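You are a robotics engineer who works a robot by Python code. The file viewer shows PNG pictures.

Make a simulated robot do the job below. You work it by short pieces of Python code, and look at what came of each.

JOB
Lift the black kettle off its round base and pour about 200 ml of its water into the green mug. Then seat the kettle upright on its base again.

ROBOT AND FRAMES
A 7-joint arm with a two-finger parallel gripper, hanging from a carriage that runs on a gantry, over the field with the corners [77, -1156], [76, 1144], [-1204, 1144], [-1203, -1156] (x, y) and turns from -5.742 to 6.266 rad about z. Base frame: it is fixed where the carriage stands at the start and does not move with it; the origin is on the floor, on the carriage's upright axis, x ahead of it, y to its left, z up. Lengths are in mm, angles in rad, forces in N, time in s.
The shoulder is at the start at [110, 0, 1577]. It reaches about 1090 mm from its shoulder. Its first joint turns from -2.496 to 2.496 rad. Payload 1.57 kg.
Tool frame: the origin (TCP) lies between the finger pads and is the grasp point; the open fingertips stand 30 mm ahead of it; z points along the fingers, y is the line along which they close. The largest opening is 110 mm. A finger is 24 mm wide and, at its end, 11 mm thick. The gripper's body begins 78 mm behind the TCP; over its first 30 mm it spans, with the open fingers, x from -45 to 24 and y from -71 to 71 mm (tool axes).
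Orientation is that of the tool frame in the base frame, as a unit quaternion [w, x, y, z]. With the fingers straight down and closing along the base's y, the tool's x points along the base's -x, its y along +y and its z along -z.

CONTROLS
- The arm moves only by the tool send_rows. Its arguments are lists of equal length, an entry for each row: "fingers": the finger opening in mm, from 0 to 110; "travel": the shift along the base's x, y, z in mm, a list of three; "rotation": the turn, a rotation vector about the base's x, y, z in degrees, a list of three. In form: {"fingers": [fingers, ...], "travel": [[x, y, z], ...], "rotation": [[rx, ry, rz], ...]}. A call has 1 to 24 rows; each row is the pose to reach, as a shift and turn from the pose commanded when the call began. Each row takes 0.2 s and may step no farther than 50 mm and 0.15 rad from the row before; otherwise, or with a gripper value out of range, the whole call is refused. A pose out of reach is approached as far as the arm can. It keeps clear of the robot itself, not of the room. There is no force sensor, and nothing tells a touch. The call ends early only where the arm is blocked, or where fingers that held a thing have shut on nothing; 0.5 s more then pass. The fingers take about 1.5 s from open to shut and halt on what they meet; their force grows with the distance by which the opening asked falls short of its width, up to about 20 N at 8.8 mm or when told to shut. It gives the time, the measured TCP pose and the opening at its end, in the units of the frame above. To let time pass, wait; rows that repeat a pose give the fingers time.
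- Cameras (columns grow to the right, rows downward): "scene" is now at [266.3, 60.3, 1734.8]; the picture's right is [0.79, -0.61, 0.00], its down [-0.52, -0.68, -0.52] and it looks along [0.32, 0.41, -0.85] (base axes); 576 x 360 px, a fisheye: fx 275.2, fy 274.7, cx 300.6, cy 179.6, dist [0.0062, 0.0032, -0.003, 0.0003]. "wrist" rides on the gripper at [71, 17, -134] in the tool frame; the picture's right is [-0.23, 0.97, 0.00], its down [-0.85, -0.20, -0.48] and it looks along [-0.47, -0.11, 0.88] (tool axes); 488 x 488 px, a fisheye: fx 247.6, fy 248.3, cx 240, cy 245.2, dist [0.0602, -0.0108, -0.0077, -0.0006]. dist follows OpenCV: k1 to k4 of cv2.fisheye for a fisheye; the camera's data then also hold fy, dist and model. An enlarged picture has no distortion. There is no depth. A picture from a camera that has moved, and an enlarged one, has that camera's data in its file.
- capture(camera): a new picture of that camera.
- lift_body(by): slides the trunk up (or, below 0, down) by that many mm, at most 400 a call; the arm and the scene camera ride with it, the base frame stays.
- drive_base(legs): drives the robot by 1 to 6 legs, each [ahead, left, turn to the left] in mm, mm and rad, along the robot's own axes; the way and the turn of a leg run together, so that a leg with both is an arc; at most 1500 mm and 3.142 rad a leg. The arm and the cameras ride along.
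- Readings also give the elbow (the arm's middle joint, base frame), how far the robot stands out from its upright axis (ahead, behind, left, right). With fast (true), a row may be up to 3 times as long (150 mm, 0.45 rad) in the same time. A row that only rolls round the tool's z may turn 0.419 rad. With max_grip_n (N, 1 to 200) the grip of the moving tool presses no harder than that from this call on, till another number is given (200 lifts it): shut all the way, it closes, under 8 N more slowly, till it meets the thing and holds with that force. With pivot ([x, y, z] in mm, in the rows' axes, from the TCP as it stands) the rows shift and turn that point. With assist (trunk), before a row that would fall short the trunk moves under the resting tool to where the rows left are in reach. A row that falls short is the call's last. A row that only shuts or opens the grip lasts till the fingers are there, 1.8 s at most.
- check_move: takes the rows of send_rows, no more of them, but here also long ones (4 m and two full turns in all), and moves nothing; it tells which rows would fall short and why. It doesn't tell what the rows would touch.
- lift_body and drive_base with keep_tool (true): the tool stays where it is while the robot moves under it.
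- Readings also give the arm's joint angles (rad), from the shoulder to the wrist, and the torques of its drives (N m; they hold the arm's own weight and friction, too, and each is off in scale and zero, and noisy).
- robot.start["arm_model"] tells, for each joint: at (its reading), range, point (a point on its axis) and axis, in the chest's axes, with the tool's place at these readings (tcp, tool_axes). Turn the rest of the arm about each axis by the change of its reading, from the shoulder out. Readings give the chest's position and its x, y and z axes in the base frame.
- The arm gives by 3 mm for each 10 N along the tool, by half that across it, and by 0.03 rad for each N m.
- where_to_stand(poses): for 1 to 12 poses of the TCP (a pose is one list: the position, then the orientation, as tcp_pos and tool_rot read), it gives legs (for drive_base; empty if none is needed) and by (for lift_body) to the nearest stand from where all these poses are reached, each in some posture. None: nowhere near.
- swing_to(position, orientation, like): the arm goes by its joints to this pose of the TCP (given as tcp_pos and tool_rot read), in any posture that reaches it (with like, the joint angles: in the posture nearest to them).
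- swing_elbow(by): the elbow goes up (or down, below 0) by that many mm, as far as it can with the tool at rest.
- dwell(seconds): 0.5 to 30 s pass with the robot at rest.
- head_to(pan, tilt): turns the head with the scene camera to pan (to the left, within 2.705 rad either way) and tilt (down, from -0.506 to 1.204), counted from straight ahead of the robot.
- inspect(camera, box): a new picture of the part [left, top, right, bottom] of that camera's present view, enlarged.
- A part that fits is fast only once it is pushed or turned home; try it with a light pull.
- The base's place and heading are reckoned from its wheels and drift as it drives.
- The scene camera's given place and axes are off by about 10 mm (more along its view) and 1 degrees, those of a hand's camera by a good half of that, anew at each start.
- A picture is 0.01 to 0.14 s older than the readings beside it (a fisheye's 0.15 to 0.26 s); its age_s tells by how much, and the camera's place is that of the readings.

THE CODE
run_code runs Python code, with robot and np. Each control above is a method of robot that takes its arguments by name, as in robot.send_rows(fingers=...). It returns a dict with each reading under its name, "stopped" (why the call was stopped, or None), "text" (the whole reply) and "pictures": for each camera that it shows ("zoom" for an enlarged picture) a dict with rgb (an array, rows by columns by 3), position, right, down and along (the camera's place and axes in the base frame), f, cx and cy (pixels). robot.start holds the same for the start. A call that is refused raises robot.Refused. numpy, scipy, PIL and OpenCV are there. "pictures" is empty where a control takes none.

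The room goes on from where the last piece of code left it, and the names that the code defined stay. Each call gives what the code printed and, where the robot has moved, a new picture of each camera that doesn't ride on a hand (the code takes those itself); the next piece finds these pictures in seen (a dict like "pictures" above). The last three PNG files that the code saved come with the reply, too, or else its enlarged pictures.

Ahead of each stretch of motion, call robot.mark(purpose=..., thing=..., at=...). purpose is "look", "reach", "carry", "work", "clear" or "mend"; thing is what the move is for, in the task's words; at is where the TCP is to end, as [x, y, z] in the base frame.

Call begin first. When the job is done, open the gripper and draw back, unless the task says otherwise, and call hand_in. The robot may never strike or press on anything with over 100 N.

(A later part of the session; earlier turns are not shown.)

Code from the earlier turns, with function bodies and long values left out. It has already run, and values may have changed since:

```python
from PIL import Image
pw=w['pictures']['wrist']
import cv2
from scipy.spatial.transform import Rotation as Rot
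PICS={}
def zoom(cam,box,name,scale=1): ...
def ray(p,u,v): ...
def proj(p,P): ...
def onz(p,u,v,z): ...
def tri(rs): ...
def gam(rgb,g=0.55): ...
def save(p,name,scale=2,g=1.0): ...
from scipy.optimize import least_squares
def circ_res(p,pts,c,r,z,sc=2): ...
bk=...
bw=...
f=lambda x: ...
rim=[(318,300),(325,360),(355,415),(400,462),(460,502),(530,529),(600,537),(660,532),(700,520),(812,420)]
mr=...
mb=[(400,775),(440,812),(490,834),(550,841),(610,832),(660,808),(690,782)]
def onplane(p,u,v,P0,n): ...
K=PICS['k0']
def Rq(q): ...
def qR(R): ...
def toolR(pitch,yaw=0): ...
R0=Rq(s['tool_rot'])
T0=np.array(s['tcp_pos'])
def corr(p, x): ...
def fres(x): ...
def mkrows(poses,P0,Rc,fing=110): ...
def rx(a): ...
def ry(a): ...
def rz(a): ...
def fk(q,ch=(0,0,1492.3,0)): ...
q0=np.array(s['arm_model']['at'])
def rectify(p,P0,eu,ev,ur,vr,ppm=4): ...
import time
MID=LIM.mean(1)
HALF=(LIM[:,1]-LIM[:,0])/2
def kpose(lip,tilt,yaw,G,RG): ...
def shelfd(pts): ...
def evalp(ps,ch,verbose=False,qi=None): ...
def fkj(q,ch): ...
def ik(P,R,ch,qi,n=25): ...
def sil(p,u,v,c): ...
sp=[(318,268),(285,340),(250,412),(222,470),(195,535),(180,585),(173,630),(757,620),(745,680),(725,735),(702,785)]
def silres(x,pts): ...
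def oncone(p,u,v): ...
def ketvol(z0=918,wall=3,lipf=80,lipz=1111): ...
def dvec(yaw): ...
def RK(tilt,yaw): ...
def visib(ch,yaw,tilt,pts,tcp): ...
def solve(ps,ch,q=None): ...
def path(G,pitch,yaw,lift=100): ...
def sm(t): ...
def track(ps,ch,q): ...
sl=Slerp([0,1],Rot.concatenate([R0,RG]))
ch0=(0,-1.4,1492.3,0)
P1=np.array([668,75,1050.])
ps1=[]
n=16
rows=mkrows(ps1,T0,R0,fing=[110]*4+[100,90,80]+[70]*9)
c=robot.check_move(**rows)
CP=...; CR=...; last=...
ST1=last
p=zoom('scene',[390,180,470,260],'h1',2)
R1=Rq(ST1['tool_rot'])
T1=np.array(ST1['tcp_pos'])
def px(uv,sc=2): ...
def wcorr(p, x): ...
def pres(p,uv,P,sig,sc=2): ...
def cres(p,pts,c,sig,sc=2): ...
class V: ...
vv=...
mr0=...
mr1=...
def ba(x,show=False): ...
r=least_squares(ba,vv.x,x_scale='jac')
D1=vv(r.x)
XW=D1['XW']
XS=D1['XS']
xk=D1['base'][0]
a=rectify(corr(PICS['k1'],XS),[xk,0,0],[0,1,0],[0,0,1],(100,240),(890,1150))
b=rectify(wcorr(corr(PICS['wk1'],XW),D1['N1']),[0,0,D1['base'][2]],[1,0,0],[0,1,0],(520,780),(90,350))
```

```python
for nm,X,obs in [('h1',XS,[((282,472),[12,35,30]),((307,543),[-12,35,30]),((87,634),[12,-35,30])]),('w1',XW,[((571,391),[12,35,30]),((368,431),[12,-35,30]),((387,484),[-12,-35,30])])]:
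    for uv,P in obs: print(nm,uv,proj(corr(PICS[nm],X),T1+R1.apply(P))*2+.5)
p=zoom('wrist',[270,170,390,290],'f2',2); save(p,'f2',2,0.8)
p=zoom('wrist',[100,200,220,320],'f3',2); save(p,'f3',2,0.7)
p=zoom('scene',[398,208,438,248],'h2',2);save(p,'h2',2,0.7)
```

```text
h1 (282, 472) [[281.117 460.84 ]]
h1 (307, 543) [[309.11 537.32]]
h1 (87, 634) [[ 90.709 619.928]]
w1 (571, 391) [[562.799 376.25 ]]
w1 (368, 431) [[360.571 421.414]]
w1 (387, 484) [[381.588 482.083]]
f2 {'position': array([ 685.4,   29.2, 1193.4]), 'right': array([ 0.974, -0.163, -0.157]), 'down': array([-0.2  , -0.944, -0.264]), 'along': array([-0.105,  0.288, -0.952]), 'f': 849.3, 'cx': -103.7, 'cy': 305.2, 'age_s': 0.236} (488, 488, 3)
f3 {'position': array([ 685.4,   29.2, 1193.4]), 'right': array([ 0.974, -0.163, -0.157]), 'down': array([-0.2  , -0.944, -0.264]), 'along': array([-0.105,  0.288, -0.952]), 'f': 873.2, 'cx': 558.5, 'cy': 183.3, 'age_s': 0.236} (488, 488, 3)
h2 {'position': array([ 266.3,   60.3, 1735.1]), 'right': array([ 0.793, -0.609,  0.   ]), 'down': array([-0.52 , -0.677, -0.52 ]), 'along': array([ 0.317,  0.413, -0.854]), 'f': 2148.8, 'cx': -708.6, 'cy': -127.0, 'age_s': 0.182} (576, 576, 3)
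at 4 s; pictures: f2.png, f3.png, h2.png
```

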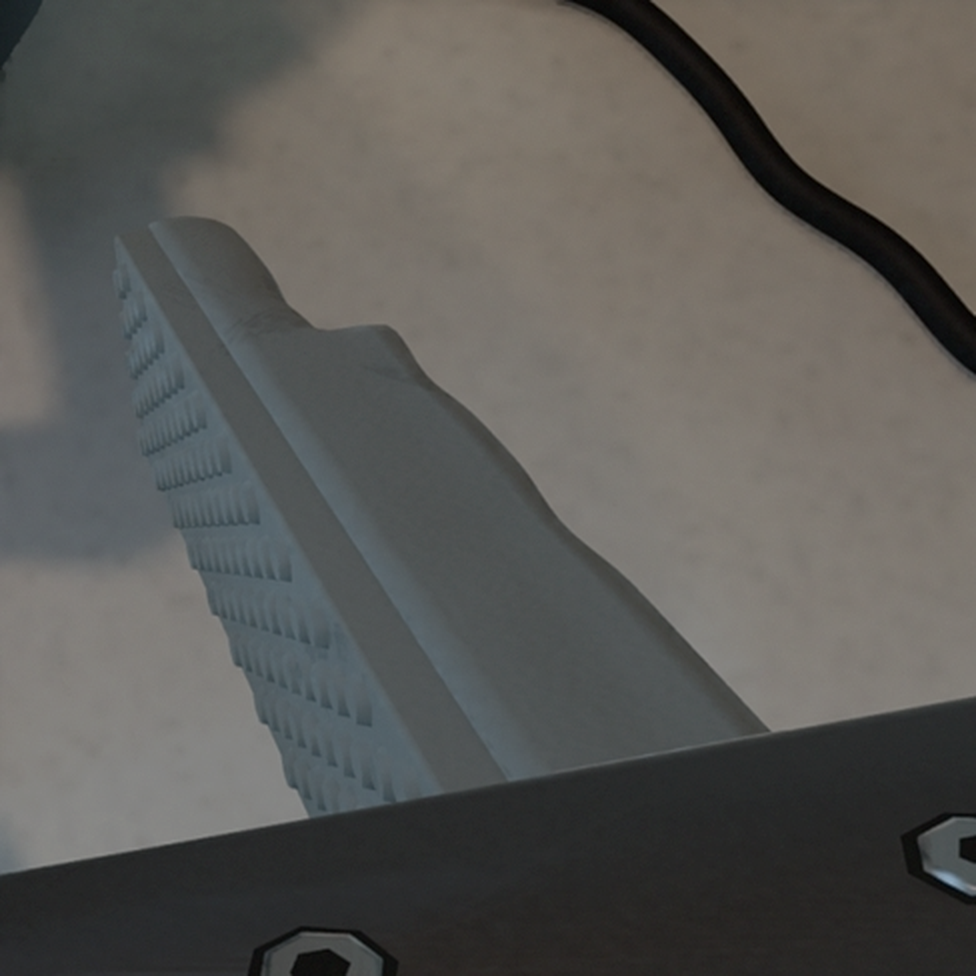

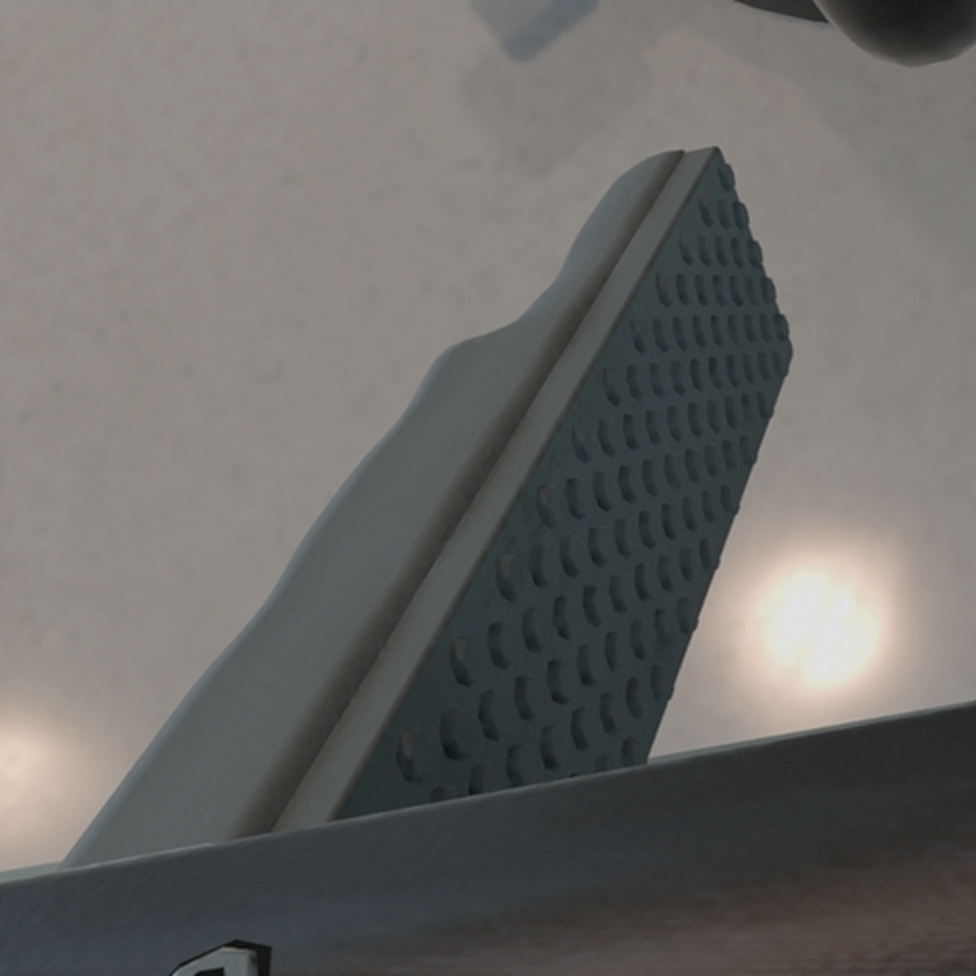

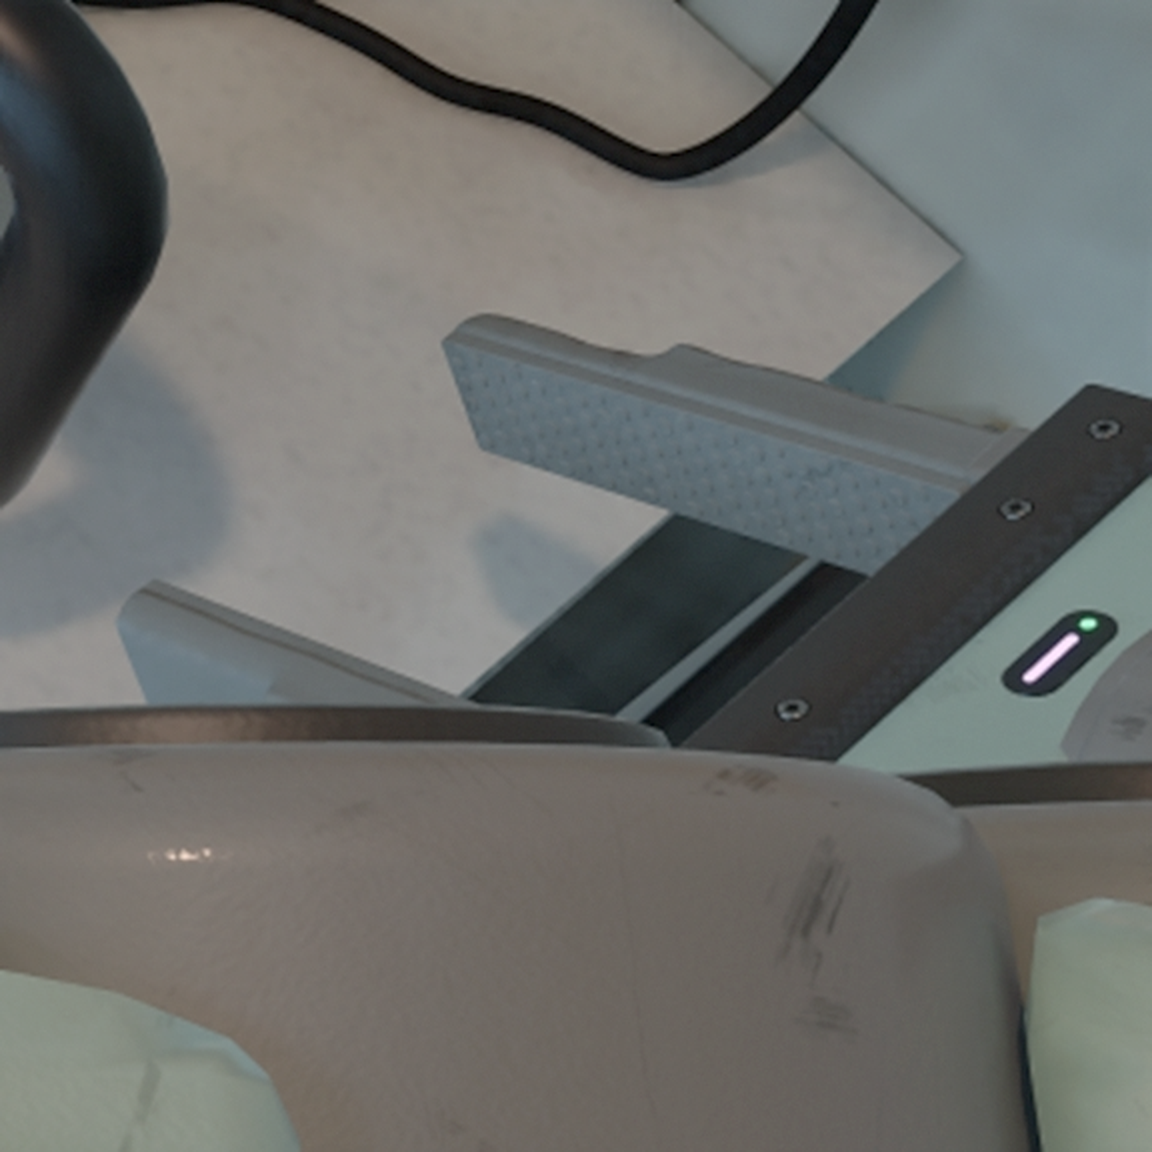

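```python
FO=[('f0',T0,R0,55.05,[(141,273),(151,440),(558,668),(352,706)]),('f1',T0,R0,-55.05,[(806,193),(868,340),(415,695),(708,642)]),('f2',T1,R1,35,[(116,237),None,(443,793),(315,815)]),('f3',T1,R1,-35,[(718,147),(792,350),(335,820),(648,762)])]
for nm,T,R,y,pts in FO:
    print(nm,[np.round(R.inv().apply(onplane(PICS[nm],*px(uv),T+R.apply([0,y,0]),R.apply([0,1,0]))-T),1) for uv in pts if uv], R.inv().apply(PICS[nm]['position']-T),R.inv().apply(PICS[nm]['along']))
```

```text
f0 [array([21.1, 55. , 23.5]), array([-2.3, 55. , 25.4]), array([ 20.8,  55. , -67.9]), array([ -2.4,  55. , -38.1])] [  72.4   15.8 -134. ] [-0.466 -0.107  0.878]
f1 [array([ 21.1, -55. ,  23.3]), array([ -2.1, -55. ,  23.1]), array([ 21.6, -55. , -68.5]), array([ -1.6, -55. , -38.9])] [  72.4   15.8 -134. ] [-0.466 -0.107  0.878]
f2 [array([25.4, 35. ,  0.2]), array([ 25.7,  35. , -77.7]), array([  6.3,  35. , -52.8])] [  69.46    18.655 -133.474] [-0.468 -0.109  0.877]
f3 [array([ 15.5, -35. ,  30.6]), array([ -8.1, -35. ,  30.4]), array([ 16.7, -35. , -65.9]), array([ -7.9, -35. , -34.4])] [  69.46    18.655 -133.474] [-0.468 -0.109  0.877]
at 4 s; pictures: none, as the robot has not moved
```

```python
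MC=R0.inv().as_matrix()@np.c_[pw['right'],pw['down'],pw['along']];MC=Rot.from_matrix(MC).as_matrix()
def wcam(p,T,R,X):
    q=dict(p);q['position']=T+R.apply([71,17,-134]);q['right'],q['down'],q['along']=(R.as_matrix()@MC).T
    return corr(q,X)
def nud(T,R,N):return T+N[:3],Rot.from_rotvec(N[3:])*R
I3=Rot.identity();Z3=np.zeros(3)
def fres2(X,w,tz):
    res=[]
    for nm,T,R,y,pts in FO:
        p=wcam(PICS[nm],Z3,I3,X)
        for i,sx in enumerate([w,-w]):
            if pts[i]:res+=list(pres(p,pts[i],np.array([sx,y,tz]),.3))
            o,d=ray(p,*px(pts[2+i]));n=np.cross(d,[0,0,1]);n/=np.linalg.norm(n);res.append(n@(np.array([sx,y,0])-o)/.25)
    return np.r_[res,X[:3]/[6,6,9],X[3:]/.01,(w-12)/.7,(tz-30)/.5]
def ba(x,show=False):
    d=vv(x);A0=nud(T0,R0,d['N0']);A1=nud(T1,R1,d['N1'])
    Sx=lambda n:corr(PICS[n],d['XS']);W0=lambda n:wcam(PICS[n],*A0,d['XW']);W1=lambda n:wcam(PICS[n],*A1,d['XW'])
    tl=lambda v:A1[0]+A1[1].apply(v)
    w=d['w'][0];zc=d['zc'][0];sx,sz,a,b=d['scr'];h1=Sx('h1');w1=W1('w1');k0=Sx('k0');wk=W1('wk1');wm=W1('wm1');m0=Sx('m0');wz=W0('wz0');w0=W0('w0')
    r=dict(f=fres2(d['XW'],w,30),ps=np.r_[d['XS'][:3]/[10,10,15],d['XS'][3:]/.017],n=np.r_[d['N0'][:3]/1,d['N0'][3:]/.003,d['N1'][:3]/1,d['N1'][3:]/.003])
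    r['tips']=np.r_[pres(h1,(282,472),tl([w,35,30]),.6),pres(h1,(307,543),tl([-w,35,30]),.6),pres(h1,(87,634),tl([w,-35,30]),.6)]
    r['scr']=np.concatenate([pres(h1,uv,tl([sx,y,sz]),.4) for uv,y in [((732,530),a),((671,585),b),((519,721),-b)]]+[pres(w1,uv,tl([sx,y,sz]),.3) for uv,y in [((789,553),a),((628,592),b),((244,651),-b),((140,659),-a)]]+[pres(h1,(722,663),tl(d['led']),.4),pres(w1,(461,808),tl(d['led']),.3)])
    C=np.r_[d['cc'],zc]
    r['cc']=np.r_[pres(h1,(637,415),C,1),pres(w1,(859,497),C,1),(onz(wz,235,438.5,zc)[0]-C[0])/1.5,(onz(w0,220,290,zc)[1]-C[1])/1.5]
    r['base']=np.r_[cres(k0,bk,d['base'],1),cres(wz,bw,d['base'],1),cres(wk,[(865,575),(880,605),(882,640),(870,675),(845,700),(810,719),(672,660)],d['base'],1.5)]
    r['rim']=np.r_[cres(k0,rim,np.r_[d['base'][:2],d['rim']],1),cres(wk,[(500,352),(530,370),(570,374),(615,368),(680,340),(730,307),(770,270),(792,232)],np.r_[d['base'][:2],d['rim']],.7)]
    r['mug']=np.r_[cres(m0,mr0,d['mr'],.6),cres(wm,mr1,d['mr'],.6),cres(m0,mb,np.r_[d['mr'][:2],zc+2,d['mb']],1),cres(wm,[(680,853),(720,856),(770,834),(810,790),(827,740)],np.r_[d['mr'][:2],zc+2,d['mb']],1)]
    st=np.r_[d['st'][:2],zc,d['st'][2]]
    r['st']=np.r_[cres(Sx('z0'),[(163,429),(137,443),(131,465),(142,488),(165,497),(190,487),(200,460),(190,438)],st,1.5,1),cres(wk,[(520,682),(490,697),(475,725),(482,745),(500,750),(530,735),(543,707),(537,688)],st,1.5)]
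    r['sw']=np.concatenate([np.r_[pres(k0,u1,P,1),pres(wk,u2,P,1)] for u1,u2,P in zip([(297,922),(383,955),(352,1040),(264,1010)],[(663,684),(676,701),(650,724),(635,707)],d['sw'].reshape(4,3))])
    r['hg']=np.concatenate([np.r_[pres(k0,u1,P,1),pres(wk,u2,P,1)] for u1,u2,P in zip([(722,513),(810,453)],[(581,345),(666,320)],d['hg'].reshape(2,3))])
    if show:
        for k,v in r.items():print(k,'rms %.2f max %.2f'%(np.sqrt(np.mean(v**2)),np.abs(v).max()),end='; ')
    return np.concatenate(list(r.values()))
r=least_squares(ba,vv.x,x_scale='jac');ba(r.x,True);D1=vv(r.x);SD=vv(np.sqrt(np.diag(np.linalg.inv(r.jac.T@r.jac))))
for k,v in D1.items():print(k,v,SD[k])
XW=D1['XW'];XS=D1['XS'];A1=nud(T1,R1,D1['N1'])
m0=corr(PICS['m0'],XS);mc=D1['mr']
inn=[(520,304),(425,320),(352,380),(316,470),(328,535),(382,598),(480,631),(590,604),(662,542),(692,460),(672,385),(610,325)]
print('inner r',least_squares(lambda x:cres(m0,inn,np.r_[mc[:2],x],.5),[1000,36]).x)
flo=[(425,595),(450,566),(490,542),(530,531),(575,528),(620,535),(652,549)]
r=least_squares(lambda x:cres(m0,flo,np.r_[mc[:2],x],.5),[910,34]);print('floor',r.x,r.fun)
print('outer',least_squares(lambda x:cres(m0,mr,np.r_[mc[:2],x],.5),[1000,36]).x)
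```

```text
f rms 0.78 max 2.06; ps rms 0.83 max 1.46; n rms 0.65 max 1.21; tips rms 0.39 max 0.74; scr rms 0.31 max 0.91; cc rms 0.89 max 1.87; base rms 0.70 max 1.43; rim rms 0.31 max 0.70; mug rms 0.53 max 1.07; st rms 0.33 max 0.59; sw rms 0.28 max 0.64; hg rms 0.28 max 0.52; XW [ 1.701  4.591 10.042  0.003 -0.005 -0.   ] [0.269 0.39  0.34  0.002 0.002 0.002]
XS [11.741  5.037 21.878 -0.004 -0.009 -0.004] [2.708 2.585 3.23  0.003 0.003 0.003]
N0 [-0.963  0.528  0.409 -0.001  0.003  0.   ] [0.814 0.789 0.886 0.003 0.003 0.003]
N1 [ 0.865 -0.463 -0.3   -0.004 -0.     0.001] [0.81  0.787 0.883 0.002 0.002 0.003]
w [11.445] [0.095]
zc [912.348] [1.742]
base [645.678 266.551 932.543  88.703] [0.917 1.166 1.489 0.462]
mr [ 425.186  449.006 1005.97    37.639] [1.713 2.023 1.522 0.238]
mb [37.388] [0.635]
st [379.036 271.031  36.291] [1.776 1.613 0.455]
scr [ 23.407 -85.079  45.035  24.699] [0.43  0.476 0.424 0.251]
led [  24.907    6.3   -108.84 ] [0.714 0.309 0.554]
cc [879.49  60.29] [1.773 1.117]
sw [556.395 230.26  949.477 567.538 209.343 952.497 545.46  196.683 951.144 532.8   216.515 949.52 ] [1.297 1.488 1.982 1.261 1.42  1.991 1.306 1.387 1.974 1.347 1.45  1.962]
hg [ 631.443  205.986 1124.421  658.41   205.081 1123.827] [1.187 1.44  1.393 1.172 1.457 1.407]
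rim [1117.292   58.701] [1.035 0.537]
inner r [1004.81    35.469]
floor [918.32   33.246] [-0.06   0.856  0.499 -0.374 -0.667 -0.225 -0.029]
outer [1004.706   39.245]
at 4 s; pictures: none, as the robot has not moved
```

```python
from scipy.interpolate import PchipInterpolator,splprep,splev
kc=D1['base'][:2]
k1=corr(PICS['k1'],XS);wk=wcam(PICS['wk1'],*A1,XW);wz1=wcam(PICS['wz1'],*nud(T0,R0,D1['N0']),XW);k0=corr(K,XS)
HS=[(k1,[(450,320),(490,352),(520,390),(538,435),(530,478),(505,520),(478,558),(448,570),(415,560),(380,535),(405,491),(430,512),(453,498),(470,462),(468,416),(440,388),(410,362)]),
    (wk,[(621,440),(620,480),(635,540),(665,605),(700,665),(740,722),(772,750),(699,440),(704,500),(720,555),(750,630),(780,700)]),
    (wz1,[(152,10),(158,150),(172,260),(205,312),(255,331),(330,321),(302,10),(285,100),(266,185),(330,182)])]
hp0=np.array([(210,1102),(190,1103.5),(170,1104),(155,1096),(147,1078),(145,1040),(143,1000),(145,983),(155,972),(170,968),(195,964)],float)
def hline(x):
    hp=x[4:].reshape(-1,2);t=np.r_[0,np.cumsum(np.linalg.norm(np.diff(hp,axis=0),axis=1))];c=PchipInterpolator(t,hp)(np.linspace(0,t[-1],250))
    return np.c_[x[0]+x[1]*(c[:,0]-145),c]
def hres(x):
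    C=hline(x);sc=np.array([x[3]/x[2],1,1]);out=[]
    for p,pts in HS:
        for uv in pts:
            o,d=ray(p,*px(uv));d=d*sc;d/=np.linalg.norm(d)
            out.append(np.linalg.norm(np.cross((C-o)*sc,d),axis=1).min()-x[3])
    return np.r_[np.array(out)/.5,(x[4:]-hp0.ravel())/4,(x[0]+x[1]*(kc[1]-145)-kc[0])/.5]
r=least_squares(hres,np.r_[643,0.02,12,10,hp0.ravel()]);HX=r.x;print(r.x[:4],r.x[4:].reshape(-1,2).T,np.abs(r.fun[:39]).max()*.5)
# body outline
def bres(x,show=False):
    out=[]
    for p,pts in [(k0,sp),(wk,[(520,385),(560,463),(610,557),(650,625),(800,250),(820,350),(845,470),(860,555),(868,610)]),(wz1,[(975,357),(800,420),(660,470),(560,505)])]:
        for uv in pts:
            zs=np.arange(937,1116,1.);o,d=ray(p,*px(uv));P=o+np.outer((zs-o[2])/d[2],d);t=(zs-930)/187
            rr=np.hypot(P[:,0]-x[3],P[:,1]-x[4])-(x[0]+(x[1]-x[0])*t+4*x[2]*t*(1-t));out.append(rr.min())
            if show:print(round(rr.min(),1),zs[rr.argmin()],end=' | ')
    return out
r=least_squares(bres,[78,59,0,*kc]);bres(r.x,True);BX=r.x;print(BX)
for uv in [(345,92),(352,108)]:print('lip',onz(k0,*px(uv),1119))
a=rectify(k1,[HX[0],0,0],[0,1,0],[0,0,1],(100,240),(890,1150))
for c in hline(HX):cv2.circle(a,(int((c[1]-100)*4),int((1150-c[2])*4)),1,(0,255,0))
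b=np.array(Image.open('wk1.png'))
for uv in proj(wk,hline(HX)):cv2.circle(b,tuple(int(v) for v in uv*2+.5),1,(0,255,0))
Image.fromarray(np.hstack([a[:976],b])).save('rect.png')
```

```text
[644.718   0.002  12.061   9.902] [[ 208.94   190.211  171.857  153.062  145.898  144.704  141.246  145.879  156.919  170.775  200.089]
 [1102.718 1104.659 1107.008 1097.089 1078.938 1041.025  998.686  984.626  973.744  970.065  966.305]] 6.823297572995733
0.7 1096.0 | -0.6 1064.0 | -0.6 1029.0 | 0.0 1000.0 | 0.4 966.0 | -0.1 939.0 | -1.0 937.0 | -1.4 1018.0 | 0.2 991.0 | 0.1 963.0 | -0.7 937.0 | -0.7 1107.0 | -0.1 1083.0 | 1.0 1043.0 | 1.4 998.0 | 0.7 1108.0 | -0.1 1082.0 | 0.0 1036.0 | 0.1 986.0 | 0.3 942.0 | -0.4 1031.0 | -0.3 1010.0 | 0.1 982.0 | 1.1 950.0 | [ 78.299  57.063   2.888 644.747 265.422]
lip [ 646.878  346.324 1119.   ]
lip [ 644.975  341.672 1119.   ]
at 4 s; pictures: rect.png
```

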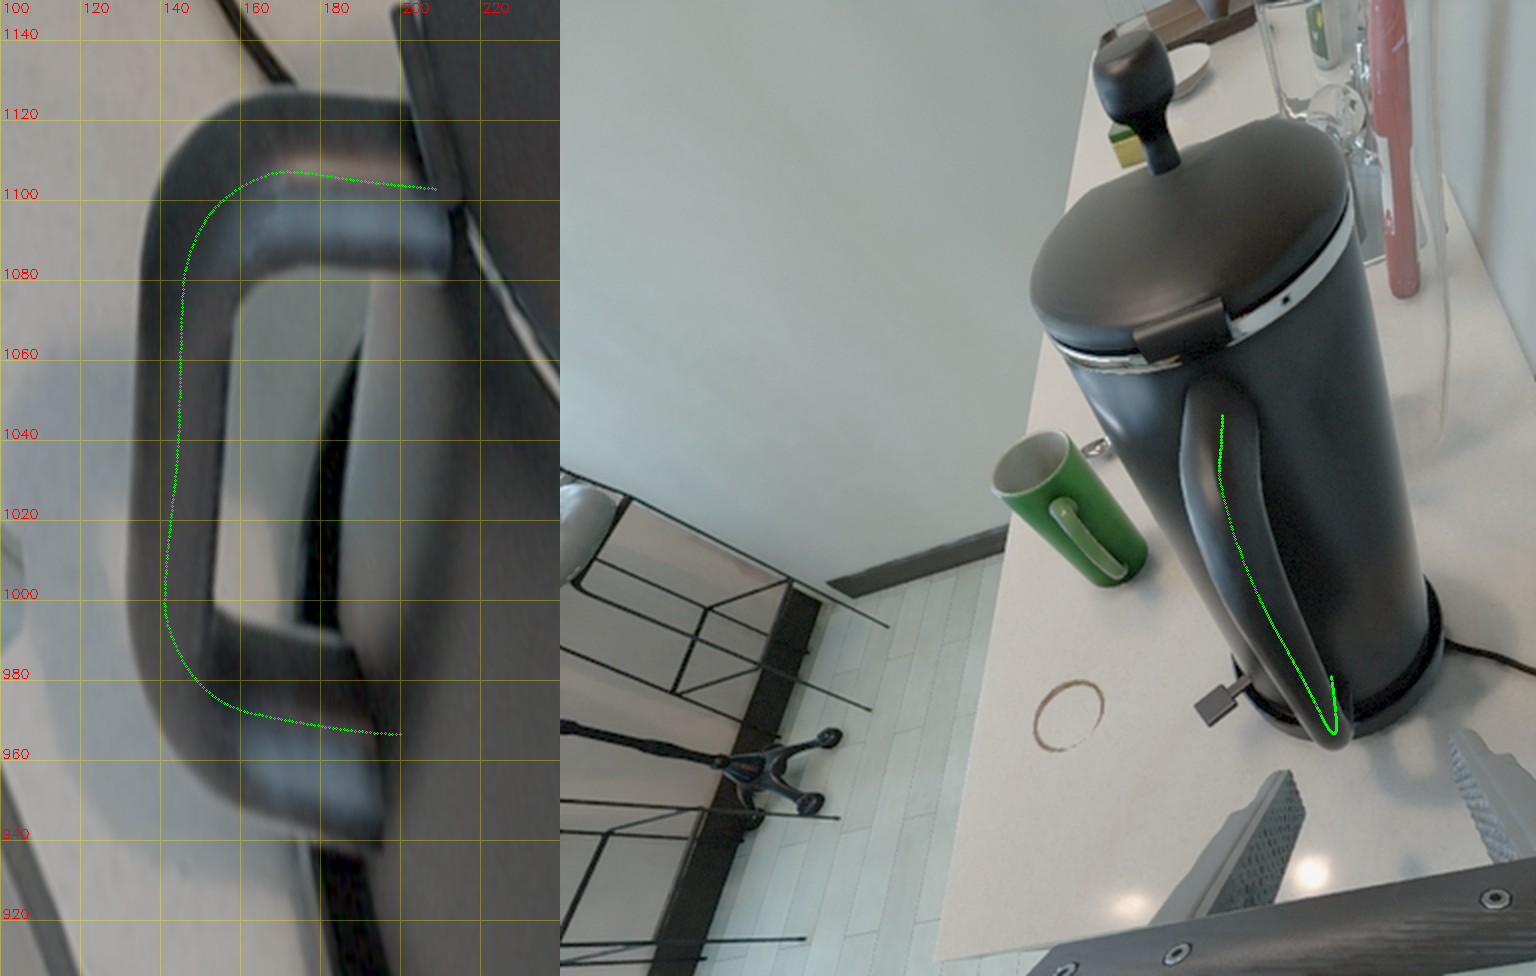

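```python
HC=hline(HX)[:,1:];
def wally(z):t=(z-930)/187;return BX[4]+1-(BX[0]+(BX[1]-BX[0])*t+4*BX[2]*t*(1-t))
HC=HC[HC[:,0]<wally(HC[:,1])]
def cap(pitch,zt,mu=1,mut=1,com=(262,990)):
    a=np.radians(pitch);ez=np.array([np.cos(a),-np.sin(a)]);ex=np.array([np.sin(a),np.cos(a)])
    tip=np.array([wally(zt),zt]);tcp=tip-30*ez-12*ex
    lx=(HC-tcp)@ex;lz=(HC-tcp)@ez;C=HC[(abs(lx)<12)&(lz<30)]
    clr=np.hypot(np.maximum(np.maximum(lx-24,-45-lx),0),np.maximum(lz+78,0)).min()-10
    cclr=np.hypot(lx-71,lz+134).min()-10
    n=np.array([1,-.11]);n/=np.linalg.norm(n);tg=np.array([-n[1],n[0]]);com=np.array(com,float)
    cr=lambda a,b:a[...,0]*b[...,1]-a[...,1]*b[...,0]
    def fr(I):
        r=C-I;v=np.c_[r[:,1],-r[:,0]];f=-v/np.linalg.norm(v,axis=1)[:,None]*40*mu/len(C);return f.sum(0),cr(C-tip,f).sum()
    r=least_squares(lambda x:np.r_[fr(x[:2])[0]-[0,x[2]],(fr(x[:2])[1]-x[2]*(com-tip)[0])/50],[*(C.mean(0)-[3,0]),5]);W0=r.x[2]
    for s_ in np.arange(0,120,.25):
        F,M=fr(tip-s_*n);Wt=M/(com-tip)[0];Ft=-F+[0,Wt]
        if Ft@tg<=mut*(Ft@n):break
    return np.round([*tcp,W0,Wt,clr,cclr],1)
for pitch in [40,45,50,55,60]:
    for zt in [969,978,984,1000,1020]:
        print(pitch,zt,cap(pitch,zt),'mut .4:',cap(pitch,zt,1,.4)[3],'mut 0:',cap(pitch,zt,1,0)[3])
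```

```text
40 969 [159.9 979.1   6.6  11.2  19.3  44.4] mut .4: 9.1 mut 0: 7.0
40 978 [160.7 988.1   7.1  12.3  18.8  48.5] mut .4: 10.2 mut 0: 7.7
40 984 [161.2 994.1   5.7  16.9  18.4  51.6] mut .4: 12.3 mut 0: 7.7
40 1000 [ 162.7 1010.1    2.5   21.5   17.5   61.3] mut .4: 13.4 mut 0: 6.4
40 1020 [ 164.8 1030.1    2.6   22.5   19.6   75.4] mut .4: 13.9 mut 0: 6.7
45 969 [160.9 981.7   7.1  12.7  12.3  37.1] mut .4: 10.2 mut 0: 7.8
45 978 [161.7 990.7   7.4  15.3  11.8  42.6] mut .4: 12.4 mut 0: 9.4
45 984 [162.2 996.7   5.1  20.3  11.4  46.6] mut .4: 14.3 mut 0: 9.3
45 1000 [ 163.7 1012.7    2.6   23.9   11.    58.3] mut .4: 15.6 mut 0: 8.5
45 1020 [ 165.8 1032.7    2.8   24.7   15.7   74.2] mut .4: 16.0 mut 0: 9.0
50 969 [162.2 984.3   8.1  14.7   4.8  31.4] mut .4: 12.1 mut 0: 9.7
50 978 [162.9 993.3   7.3  18.8   4.3  38.2] mut .4: 14.9 mut 0: 11.2
50 984 [163.4 999.3   3.8  25.    4.   42.9] mut .4: 17.1 mut 0: 10.9
50 1000 [ 164.9 1015.3    3.    26.7    4.9   56.1] mut .4: 17.8 mut 0: 10.8
50 1020 [ 167.  1035.3    3.1   27.8   12.3   73.6] mut .4: 18.5 mut 0: 11.3
55 969 [163.6 986.7   9.5  17.   -3.2  27.3] mut .4: 14.6 mut 0: 12.3
55 978 [164.3 995.7   7.2  22.7  -3.7  35. ] mut .4: 17.7 mut 0: 13.1
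55 984 [ 164.8 1001.7    3.2   29.2   -3.8   40.4] mut .4: 20.2 mut 0: 13.2
55 1000 [ 166.3 1017.7    3.4   30.    -0.8   54.9] mut .4: 20.7 mut 0: 13.4
55 1020 [ 168.4 1037.7    3.2   30.4    9.9   73.7] mut .4: 20.8 mut 0: 13.3
60 969 [165.3 989.   10.2  21.  -10.   25. ] mut .4: 18.2 mut 0: 14.8
60 978 [166.  998.    7.   27.7 -10.   33.7] mut .4: 21.2 mut 0: 15.7
60 984 [ 166.5 1004.     3.7   32.8  -10.    39.5] mut .4: 23.2 mut 0: 15.8
60 1000 [ 168.  1020.     3.8   33.6   -5.9   55.1] mut .4: 23.5 mut 0: 16.1
60 1020 [ 170.1 1040.     3.1   33.3    8.4   74.8] mut .4: 23.2 mut 0: 15.7
at 4 s; pictures: none, as the robot has not moved
```

```python
r1=corr(PICS['r1'],XS)
Pb=onplane(r1,*px((851,424)),[880,0,0],[1,0,0]);Pf=onz(r1,*px((476,729)),Pb[2]);Pu=onplane(r1,*px((436,770)),Pf,[1,0,0]);print(Pb,Pf,Pu)
def shelfd(pts):
    P=np.vstack([pts,(pts[1:]+pts[:-1])/2]);lo=np.array([Pf[0],Pf[1],Pu[2]]);hi=np.array([900,1500,Pb[2]])
    return np.linalg.norm(np.maximum(np.maximum(lo-P,P-hi),0),axis=1).min()
print('start clearance',shelfd(fkj(q0,ch0)[2]))
KC=np.array([645,266,922.]);LIP=np.array([645.5,344,1119.]);MUG=np.array([425,449,1006.])
G=np.array([645,163.5,1007.]);PITCH=47
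def ppath(yaw,sag=3):
    RG=toolR(PITCH-sag);out=[]
    for t,z,dy in [(50,1060,-10),(62,1035,-2),(72,1024,0),(84,1022,0)]:
        L=MUG-18*dvec(yaw+dy);out.append(kpose([L[0],L[1],z],t,yaw+dy,G,RG))
    return out
for sx in [-20,0,20]:
  for sy in [-60,-30,0]:
    print(sx,sy,'grasp',[round(float(solve([(P1,toolR(45)),(G,toolR(PITCH))],(sx-110,sy,z,0))[0]),2) for z in [1492]],[round(float(solve([(G,toolR(PITCH))],(sx-110,sy,z,0))[0]),2) for z in [1492,1530,1560]])
    for yaw in [45,55,62]:
      o=[]
      for z in [1560,1600,1645]:
        m,Q,PT=solve(ppath(yaw),(sx-110,sy,z,0),np.array([0,.46,-.3,0,-.3,-.46,1.6]))
        o.append('%4.2f/%3d/%s'%(m,min(map(shelfd,PT)),' '.join(''.join(str(int(9.9*visib((sx-110*np.cos(h),sy-110*np.sin(h),z,h),yaw,tt,PT[k],0))) for h in [0,.8,1.2,1.57]) for k,tt in [(2,72),(3,84)])))
      print('     ',yaw,' | '.join(o))
```

```text
[ 880.      80.346 1422.37 ] [ 649.131   82.281 1422.37 ] [ 649.131   82.139 1402.876]
start clearance 71.39406321520394
-20 -60 grasp [9.99] [9.99, 9.99, 9.99]
      45 0.83/116/0365 0000 | 0.79/116/0045 0000 | 9.99/116/0003 0000
      55 9.99/ 94/0000 5000 | 9.99/101/0004 4000 | 9.99/110/0004 0000
      62 9.99/ 98/0004 0000 | 9.99/102/0003 5000 | 9.99/108/0003 0000
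-20 -30 grasp [9.99] [9.99, 9.99, 9.99]
      45 0.84/116/0456 0003 | 0.81/116/0446 0003 | 0.77/116/0444 0000
      55 0.88/ 91/0557 0000 | 0.80/ 91/0356 0001 | 9.99/102/0045 0000
      62 9.99/ 86/0000 5000 | 9.99/ 92/0000 3000 | 9.99/ 97/0003 3000
-20 0 grasp [9.99] [9.99, 9.99, 9.99]
      45 0.84/116/1446 0023 | 0.79/116/0445 0013 | 0.76/116/0445 0003
      55 0.91/ 91/0457 0000 | 0.87/ 91/0456 0000 | 0.82/ 91/0445 0000
      62 0.87/ 77/0567 0000 | 9.99/ 80/0467 0000 | 9.99/ 87/0000 3000
0 -60 grasp [9.99] [0.64, 9.99, 9.99]
      45 0.84/116/0466 0002 | 0.81/116/0345 0000 | 0.76/116/0144 0000
      55 0.83/ 91/0366 0001 | 0.79/ 91/0156 0000 | 9.99/100/0001 3000
      62 9.99/ 85/0000 5000 | 9.99/ 92/0000 3000 | 9.99/ 97/0005 0000
0 -30 grasp [9.99] [0.65, 9.99, 9.99]
      45 0.85/116/0445 0013 | 0.81/116/0444 0003 | 0.77/116/0344 0003
      55 0.92/ 91/0456 0000 | 0.80/ 91/0445 0003 | 0.76/ 91/0445 0001
      62 0.88/ 77/0567 0000 | 0.85/ 79/0002 0000 | 9.99/ 86/0000 3000
0 0 grasp [9.99] [0.67, 9.99, 9.99]
      45 0.94/116/3445 0033 | 0.88/116/3445 0033 | 0.78/116/1444 0023
      55 0.93/ 91/0014 0000 | 0.89/ 91/0445 0000 | 0.80/ 91/0445 0023
      62 0.89/ 77/0035 0000 | 0.85/ 77/0035 0000 | 0.81/ 77/0355 0000
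20 -60 grasp [0.7] [0.62, 0.61, 0.64]
      45 0.85/116/0346 0003 | 0.81/116/0344 0002 | 0.78/116/0344 0000
      55 0.84/ 91/0456 0003 | 0.80/ 91/0455 0001 | 0.76/ 91/0244 0000
      62 0.88/ 77/0467 0000 | 0.84/ 78/0256 0000 | 9.99/ 85/0056 0000
20 -30 grasp [0.72] [0.63, 0.62, 0.64]
      45 0.96/116/2344 0033 | 0.89/116/1344 0013 | 0.80/116/0343 0003
      55 0.89/ 91/0445 0003 | 0.83/ 91/0445 0013 | 0.75/ 91/0444 0003
      62 0.90/ 77/0157 0000 | 0.86/ 77/0445 0000 | 0.81/ 77/0445 0000
20 0 grasp [0.74] [0.64, 0.63, 0.66]
      45 1.04/116/3344 0033 | 0.98/116/3444 0033 | 0.87/116/2444 0033
      55 0.95/ 91/0445 1000 | 0.96/ 91/3445 0033 | 0.86/ 91/1444 0033
      62 0.90/ 77/0002 1000 | 0.87/ 77/0003 0000 | 0.82/ 77/0045 0000
at 4 s; pictures: none, as the robot has not moved
```

```python
def iksw(P,R,ch,sw):
    Rm=R.as_matrix();az=np.arctan2(P[1]-ch[1],P[0]-ch[0]-110)
    q=np.array([-az-.2*np.cos(sw),.45-.1*np.sin(sw),.2*np.cos(sw),.1*np.sin(sw),-.4,-.45,1.6])
    c=np.array([0,0,-np.sin(sw),2*np.cos(sw),0,0,0])*200
    for it in range(40):
        p,r,pts,J=fkj(q,ch);e=np.r_[P-p,300*cv2.Rodrigues(Rm@r.T)[0].ravel(),-c@q];J=np.vstack([J,c])
        dq=np.linalg.solve(J.T@J+60*np.eye(7),J.T@e);q=q+dq*min(1,.3/np.abs(dq/HALF).max())
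        if np.linalg.norm(e)<.5:break
    return q,np.linalg.norm(e),pts
def vis2(cam,L,tilt,yaw,pts,P,R,dep=35):
    a=np.linspace(0,2*np.pi,36,endpoint=False);E=MUG+np.c_[35*np.cos(a),35*np.sin(a),-dep+0*a]
    D=cam-E;D/=np.linalg.norm(D,axis=1)[:,None]
    top=E+D*(dep/D[:,2:]);vis=np.linalg.norm((top-MUG)[:,:2],axis=1)<35;n0=vis.sum()
    X=E[:,None]+D[:,None]*np.arange(30,800,8)[None,:,None]
    Xk=RK(tilt,yaw).inv().apply((X-L).reshape(-1,3)).reshape(X.shape)+LIP-KC
    rad=np.hypot(Xk[...,0],Xk[...,1]);h=Xk[...,2]
    vis&=~(((rad<81-22*h/197)&(h>0)&(h<205))|((np.hypot(Xk[...,0],Xk[...,1]-60)<21)&(h>170)&(h<197))|((rad<30)&(h>0)&(h<232))).any(1)
    Xt=R.inv().apply((X-P).reshape(-1,3)).reshape(X.shape)
    vis&=~((Xt[...,0]>-45)&(Xt[...,0]<25)&(abs(Xt[...,1])<65)&(Xt[...,2]<-78)&(Xt[...,2]>-135)).any(1)
    A=np.vstack([pts[:-1],(pts[1:-1]+pts[:-2])/2])
    vis&=~(np.linalg.norm(X[:,:,None]-A,axis=-1)<55).any((1,2))
    return vis.sum()/n0
def headcam(sx,sy,z,h):
    head=np.array([sx+110*np.cos(h),sy+110*np.sin(h),z+225]);dd=(MUG-head)*[1,1,0];return head+80*dd/np.linalg.norm(dd)
t=time.time()
print('swivel: left, left-up, up, right-up, right ; digits = heading 0,.8,1.4')
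for sx,sy,z,yaw in [(20,-30,1620,55),(10,-50,1620,55),(-60,150,1600,50),(-80,150,1600,50),(-80,250,1600,50),(-110,250,1600,50),(-100,320,1600,50),(-130,320,1600,50),(-130,320,1600,35),(-150,320,1560,35),(-130,420,1600,50)]:
    for tilt in [70,80]:
        L=MUG-18*dvec(yaw);L[2]=1023;P,R=kpose(L,tilt,yaw,G,toolR(PITCH-2));o=[]
        for sw in [0,-.8,-1.57,-2.4,3.14]:
            q,e,pts=iksw(P,R,(sx-110,sy,z,0),sw)
            o.append('%.2f %s'%(np.abs((q-MID)/HALF).max() if e<2 else 9.99,''.join(str(int(9.9*vis2(headcam(sx,sy,z,h),L,tilt,yaw,pts,P,R))) for h in [0,.8,1.4])))
        print(sx,sy,z,yaw,tilt,' | '.join(o))
```

```text
swivel: left, left-up, up, right-up, right ; digits = heading 0,.8,1.4
20 -30 1620 55 70 0.65 300 | 0.85 700 | 0.91 006 | 0.85 078 | 0.73 378
20 -30 1620 55 80 0.70 650 | 0.88 620 | 0.94 200 | 0.89 006 | 0.78 006
10 -50 1620 55 70 0.67 000 | 0.79 000 | 0.84 006 | 0.79 068 | 0.71 078
10 -50 1620 55 80 0.66 610 | 0.82 600 | 0.88 100 | 0.83 007 | 0.76 006
-60 150 1600 50 70 0.96 300 | 1.01 100 | 1.06 009 | 1.01 089 | 1.01 789
-60 150 1600 50 80 1.09 621 | 1.10 600 | 1.16 001 | 1.09 009 | 1.17 059
-80 150 1600 50 70 0.84 300 | 0.96 100 | 1.00 009 | 0.96 299 | 0.90 799
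-80 150 1600 50 80 1.00 640 | 1.04 600 | 1.09 002 | 1.04 039 | 1.07 069
-80 250 1600 50 70 1.06 200 | 1.06 000 | 1.12 039 | 1.05 199 | 1.10 899
-80 250 1600 50 80 1.24 620 | 1.19 000 | 1.25 004 | 1.18 009 | 1.31 049
-110 250 1600 50 70 0.88 300 | 0.97 100 | 1.01 039 | 0.97 499 | 0.93 999
-110 250 1600 50 80 1.09 830 | 1.09 400 | 1.16 004 | 1.09 059 | 1.16 099
-100 320 1600 50 70 1.03 200 | 1.04 000 | 1.10 069 | 1.04 499 | 1.07 899
-100 320 1600 50 80 1.25 700 | 1.19 000 | 1.26 007 | 1.18 009 | 1.31 059
-130 320 1600 50 70 0.84 300 | 0.96 000 | 1.00 059 | 0.95 799 | 0.89 999
-130 320 1600 50 80 1.09 920 | 1.09 100 | 1.16 006 | 1.09 099 | 1.16 099
-130 320 1600 35 70 0.94 100 | 1.00 000 | 1.04 089 | 1.00 699 | 0.99 899
-130 320 1600 35 80 1.09 520 | 1.10 000 | 1.16 006 | 1.09 099 | 1.17 099
-150 320 1560 35 70 0.86 200 | 1.02 000 | 1.06 089 | 1.02 699 | 0.92 999
-150 320 1560 35 80 1.03 841 | 1.12 100 | 1.12 006 | 1.12 099 | 1.11 299
-130 420 1600 50 70 0.88 100 | 0.97 000 | 1.01 099 | 0.97 999 | 0.92 999
-130 420 1600 50 80 1.17 600 | 1.14 000 | 1.22 009 | 1.13 099 | 1.22 199
at 4 s; pictures: none, as the robot has not moved
```

```python
qL=np.array([-.9,.45,.3,0,-.6,-.45,1.3]);qn=np.array(last['joint angles'])
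for sx,sy in [(110,0),(70,0),(70,-40),(40,0),(40,-40),(25,-25)]:
    print(sx,sy,'grasp',[round(float(solve([(G,toolR(PITCH)),(G+[0,0,30],toolR(PITCH-5))],(sx-110,sy,z,0),qn)[0]),2) for z in [1492,1540,1590,1640]])
    for yaw in [45,55]:
      o=[]
      for z in [1560,1600,1645]:
        ps=ppath(yaw);m,Q,PT=solve(ps,(sx-110,sy,z,0),qL)
        o.append('%4.2f/%3d/J3 %.2f/%s'%(m,min(map(shelfd,PT)),Q[2,2],''.join(str(int(9.9*vis2(headcam(sx,sy,z,0),MUG-18*dvec(yaw)+[0,0,17],tt,yaw,PT[k],*ps[k]))) for k,tt in [(1,62),(2,72),(3,84)])))
      print('     ',yaw,' | '.join(o))
for yaw in [45,55]:
  for dz in [100,150]:
    RG=toolR(PITCH);RS=toolR(PITCH-4)
    ps=[(G,RG),(G+[0,0,25],RS)]+[(P-[0,0,dz],R) for P,R in [(G+[-70,70,120],RK(20,20)*RS)]+ppath(yaw)]
    print(yaw,dz,robot.check_move(**mkrows(ps,CP,CR))['text'][:200])
```

```text
110 0 grasp [0.99, 0.86, 0.76, 0.66]
      45 1.42/115/J3 0.81/154 | 1.37/115/J3 0.78/044 | 1.29/115/J3 0.72/443
      55 1.25/ 91/J3 0.78/366 | 1.20/ 91/J3 0.75/564 | 1.10/ 91/J3 0.69/743
70 0 grasp [0.85, 0.74, 0.69, 0.6]
      45 1.26/115/J3 0.72/166 | 1.21/116/J3 0.69/165 | 1.09/116/J3 0.63/254
      55 1.12/ 91/J3 0.69/066 | 1.07/ 91/J3 0.66/166 | 0.98/ 91/J3 0.60/164
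70 -40 grasp [0.85, 0.75, 0.67, 0.63]
      45 1.15/116/J3 0.62/065 | 1.09/116/J3 0.59/065 | 0.97/116/J3 0.53/165
      55 0.96/ 91/J3 0.52/006 | 0.89/ 91/J3 0.55/066 | 0.80/ 91/J3 0.50/066
40 0 grasp [0.76, 0.72, 0.67, 9.99]
      45 1.13/116/J3 0.65/065 | 1.07/116/J3 0.62/065 | 0.95/116/J3 0.56/064
      55 0.99/ 91/J3 0.49/002 | 0.95/ 91/J3 0.47/002 | 0.89/ 91/J3 0.53/066
40 -40 grasp [0.75, 0.7, 0.66, 9.99]
      45 1.01/116/J3 0.54/065 | 0.95/116/J3 0.51/065 | 0.85/116/J3 0.46/065
      55 0.80/ 91/J3 0.49/046 | 0.75/ 91/J3 0.46/045 | 0.68/ 91/J3 0.41/026
25 -25 grasp [0.74, 0.71, 9.99, 9.99]
      45 0.99/116/J3 0.54/065 | 0.92/116/J3 0.51/065 | 0.82/116/J3 0.46/065
      55 0.82/ 91/J3 0.48/036 | 0.77/ 91/J3 0.46/036 | 0.70/ 91/J3 0.41/026
45 100 would fall short: row 3, 4, 5, 6, 7 (row 3: joint 2, 3 at its end (1 is at the shoulder); short by 75.0 mm and 0.367 rad; another posture of the arm reaches the last pose; with assist the robot looks 
45 150 would fall short: row 4, 5, 6, 7 (row 4: joint 2, 3, 4 at its end (1 is at the shoulder); short by 43.0 mm and 0.611 rad; another posture of the arm reaches the last pose; with assist the robot looks 
55 100 would fall short: row 3, 4, 5, 6, 7 (row 3: joint 2, 3 at its end (1 is at the shoulder); short by 75.0 mm and 0.367 rad; another posture of the arm reaches the last pose; with assist the robot looks 
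55 150 would fall short: row 4, 7 (row 4: joint 2, 3, 4 at its end (1 is at the shoulder); short by 59.0 mm and 0.681 rad; another posture of the arm reaches the last pose; with assist the robot looks for a
at 4 s; pictures: scene
```

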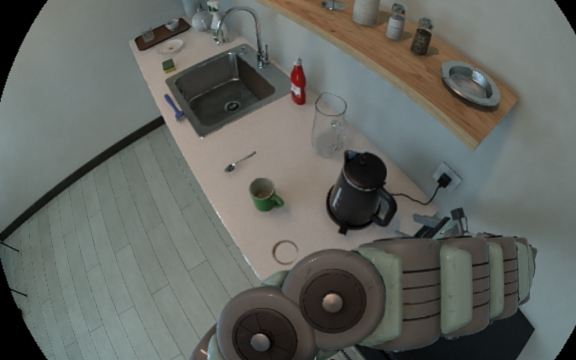

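```python
RG=toolR(PITCH);RS=toolR(PITCH-4)
def fullpath(yaw):
    return [(G-RG.apply([0,0,40]),RG),(G,RG),(G+[0,0,30],RS),(G+[-40,30,55],RK(8,12)*RS),(G+[-65,70,80],RK(22,27)*RS),(G+[-72,105,110],RK(37,39)*RS)]+ppath(yaw)
for d in [(-48,-42,133),(-55,-45,125),(-50,-55,135),(-60,-40,115)]:
    d=np.array(d,float)
    for yaw in [52,57]:
        ps=[(CP,CR)]+fullpath(yaw);ps=ps+ps[-2:1:-1]+[(G+[8,0,-8],RG)]
        print(d,yaw,robot.check_move(**mkrows([(P-d,R) for P,R in ps],CP,CR))['text'][:160])
        m,Q,PT=solve(ps[:11],(d[0],d[1],1492+d[2],0),qn)
        print('    ',round(m,2),[round(shelfd(p_)) for p_ in PT],Q[:,2],Q[:,3])
print([np.round(P) for P,R in ps[:11]])
```

```text
[-48. -42. 133.] 52 would fall short: row 20 (row 20: the arm can't take that pose from this posture; short by 6.0 mm and 0.0 rad; the last pose is in reach with the trunk moved by
     0.86 [239, 204, 200, 203, 132, 60, 64, 99, 125, 164, 206] [ 0.02  -0.261 -0.103 -0.205 -0.377 -0.452 -0.506 -0.543 -0.512 -0.532 -0.526] [-0.022 -0.031 -0.011 -0.026 -0.055 -0.065 -0.055 -0.065 -0.05  -0.068 -0.093]
[-48. -42. 133.] 57 would fall short: row 20 (row 20: the arm can't take that pose from this posture; short by 6.0 mm and 0.0 rad; the last pose is in reach with the trunk moved by
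     0.86 [239, 204, 200, 203, 132, 60, 64, 87, 118, 159, 204] [ 0.02  -0.261 -0.103 -0.205 -0.377 -0.452 -0.506 -0.478 -0.47  -0.517 -0.539] [-0.022 -0.031 -0.011 -0.026 -0.055 -0.065 -0.055 -0.034 -0.024 -0.049 -0.087]
[-55. -45. 125.] 52 would fall short: row 20 (row 20: the arm can't take that pose from this posture; short by 7.0 mm and 0.0 rad; the last pose is in reach with the trunk moved by
     9.99 [242, 204, 200, 203, 133, 62, 65, 99, 125, 164, 206] [ 0.022 -0.247 -0.071 -0.187 -0.364 -0.438 -0.488 -0.527 -0.495 -0.518 -0.516] [-0.01  -0.028 -0.011 -0.024 -0.048 -0.053 -0.04  -0.049 -0.033 -0.053 -0.079]
[-55. -45. 125.] 57 would fall short: row 20 (row 20: the arm can't take that pose from this posture; short by 7.0 mm and 0.0 rad; the last pose is in reach with the trunk moved by
     9.99 [242, 204, 200, 203, 133, 62, 65, 88, 118, 159, 204] [ 0.022 -0.247 -0.071 -0.187 -0.364 -0.438 -0.488 -0.457 -0.448 -0.501 -0.53 ] [-0.01  -0.028 -0.011 -0.024 -0.048 -0.053 -0.04  -0.022 -0.011 -0.032 -0.07 ]
[-50. -55. 135.] 52 would fall short: row 20 (row 20: the arm can't take that pose from this posture; short by 9.0 mm and 0.0 rad; the last pose is in reach with the trunk moved by
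     9.99 [239, 204, 199, 203, 132, 61, 64, 99, 125, 164, 206] [ 0.015 -0.241 -0.028 -0.176 -0.357 -0.427 -0.473 -0.507 -0.469 -0.488 -0.482] [-0.042 -0.027 -0.009 -0.024 -0.048 -0.053 -0.042 -0.05  -0.032 -0.049 -0.071]
[-50. -55. 135.] 57 would fall short: row 20 (row 20: the arm can't take that pose from this posture; short by 9.0 mm and 0.0 rad; the last pose is in reach with the trunk moved by
     9.99 [239, 204, 199, 203, 132, 61, 64, 88, 118, 159, 204] [ 0.015 -0.241 -0.028 -0.176 -0.357 -0.427 -0.473 -0.435 -0.419 -0.47  -0.497] [-0.042 -0.027 -0.009 -0.024 -0.048 -0.053 -0.042 -0.022 -0.01  -0.027 -0.062]
[-60. -40. 115.] 52 would fall short: row 20 (row 20: the arm can't take that pose from this posture; short by 6.0 mm and 0.0 rad; the last pose is in reach with the trunk moved by
     9.99 [243, 207, 202, 204, 133, 63, 65, 99, 125, 164, 206] [ 0.031 -0.257 -0.094 -0.196 -0.368 -0.442 -0.493 -0.535 -0.506 -0.532 -0.535] [ 0.007  0.    -0.011 -0.023 -0.046 -0.048 -0.035 -0.042 -0.028 -0.048 -0.076]
[-60. -40. 115.] 57 would fall short: row 20 (row 20: the arm can't take that pose from this posture; short by 5.0 mm and 0.0 rad; the last pose is in reach with the trunk moved by
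     9.99 [243, 207, 202, 204, 133, 63, 65, 88, 118, 159, 204] [ 0.031 -0.257 -0.094 -0.196 -0.368 -0.442 -0.493 -0.464 -0.459 -0.515 -0.548] [ 0.007  0.    -0.011 -0.023 -0.046 -0.048 -0.035 -0.018 -0.007 -0.027 -0.067]
[array([ 668.,   75., 1050.]), array([ 645.,  136., 1036.]), array([ 645.,  164., 1007.]), array([ 645.,  164., 1037.]), array([ 605.,  194., 1062.]), array([ 580.,  234., 1087.]), array([ 573.,  268., 1117.]), array([ 585.,  299., 1126.]), array([ 590.,  333., 1142.]), array([ 576.,  350., 1161.]), array([ 549.,  368., 1190.])]
at 4 s; pictures: scene
```

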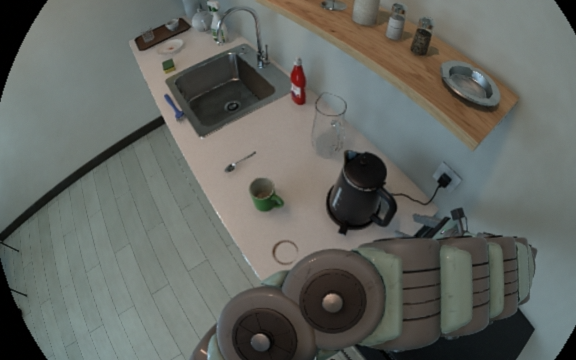

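```python
d=np.array([-42,-42,128.])
ps=[(CP,CR)]+fullpath(54);ps=ps+ps[-2:1:-1]+[(G+[8,0,-8],RG)]
c=robot.check_move(**mkrows([(P-d,R) for P,R in ps],CP,CR));print(c['text'])
if 'every row' in c['text']:
    robot.mark(purpose='reach',thing='black kettle',at=list(map(float,P1)))
    a=robot.lift_body(by=128,keep_tool=True);print(a['text'])
    last=robot.drive_base(legs=[[-42,-42,0]],keep_tool=True);print(last['text'])
```

```text
every row is in reach
time_s: 6.2
tcp_pos: [667.3, 74.2, 1049.5]
tool_rot: [-0.27, 0.653, 0.654, 0.27]
gripper_width: 70.0
joint angles: [-0.319, 0.447, 0.368, -0.124, 0.86, -0.473, 0.764]
joint torques: [0.06, 16.5, 3.69, 1.88, 0.7, -0.59, -0.2]
elbow: [524.8, -67.8, 1399.6]
trunk travel left (down, up): [-558.0, 37.0]
robot x, y, heading: [-5.5, -0.7, 0.002]
stands out: [734.0, 140.0, 130.0, 188.0]
chest position: [-0.2, 0.3, 1617.1]
chest axes: [[1.0, 0.0, 0.0001], [0.0, 1.0, 0.0], [-0.0001, 0.0, 1.0]]
head pan, tilt: [0.916, 1.023]
time_s: 8.1
tcp_pos: [669.0, 74.1, 1049.3]
tool_rot: [-0.27, 0.653, 0.654, 0.27]
gripper_width: 70.0
joint angles: [-0.171, 0.408, 0.216, -0.045, 0.906, -0.476, 1.009]
joint torques: [-0.67, 20.71, 3.39, 3.33, 1.11, -0.6, -0.17]
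elbow: [497.1, -93.7, 1373.3]
trunk travel left (down, up): [-555.0, 40.0]
robot x, y, heading: [-39.6, -43.8, -0.003]
stands out: [776.0, 140.0, 145.0, 151.0]
chest position: [-39.4, -41.6, 1616.2]
chest axes: [[1.0, -0.0001, 0.0], [0.0001, 1.0, 0.0], [0.0, 0.0, 1.0]]
head pan, tilt: [0.916, 1.023]
at 8 s; pictures: scene
```

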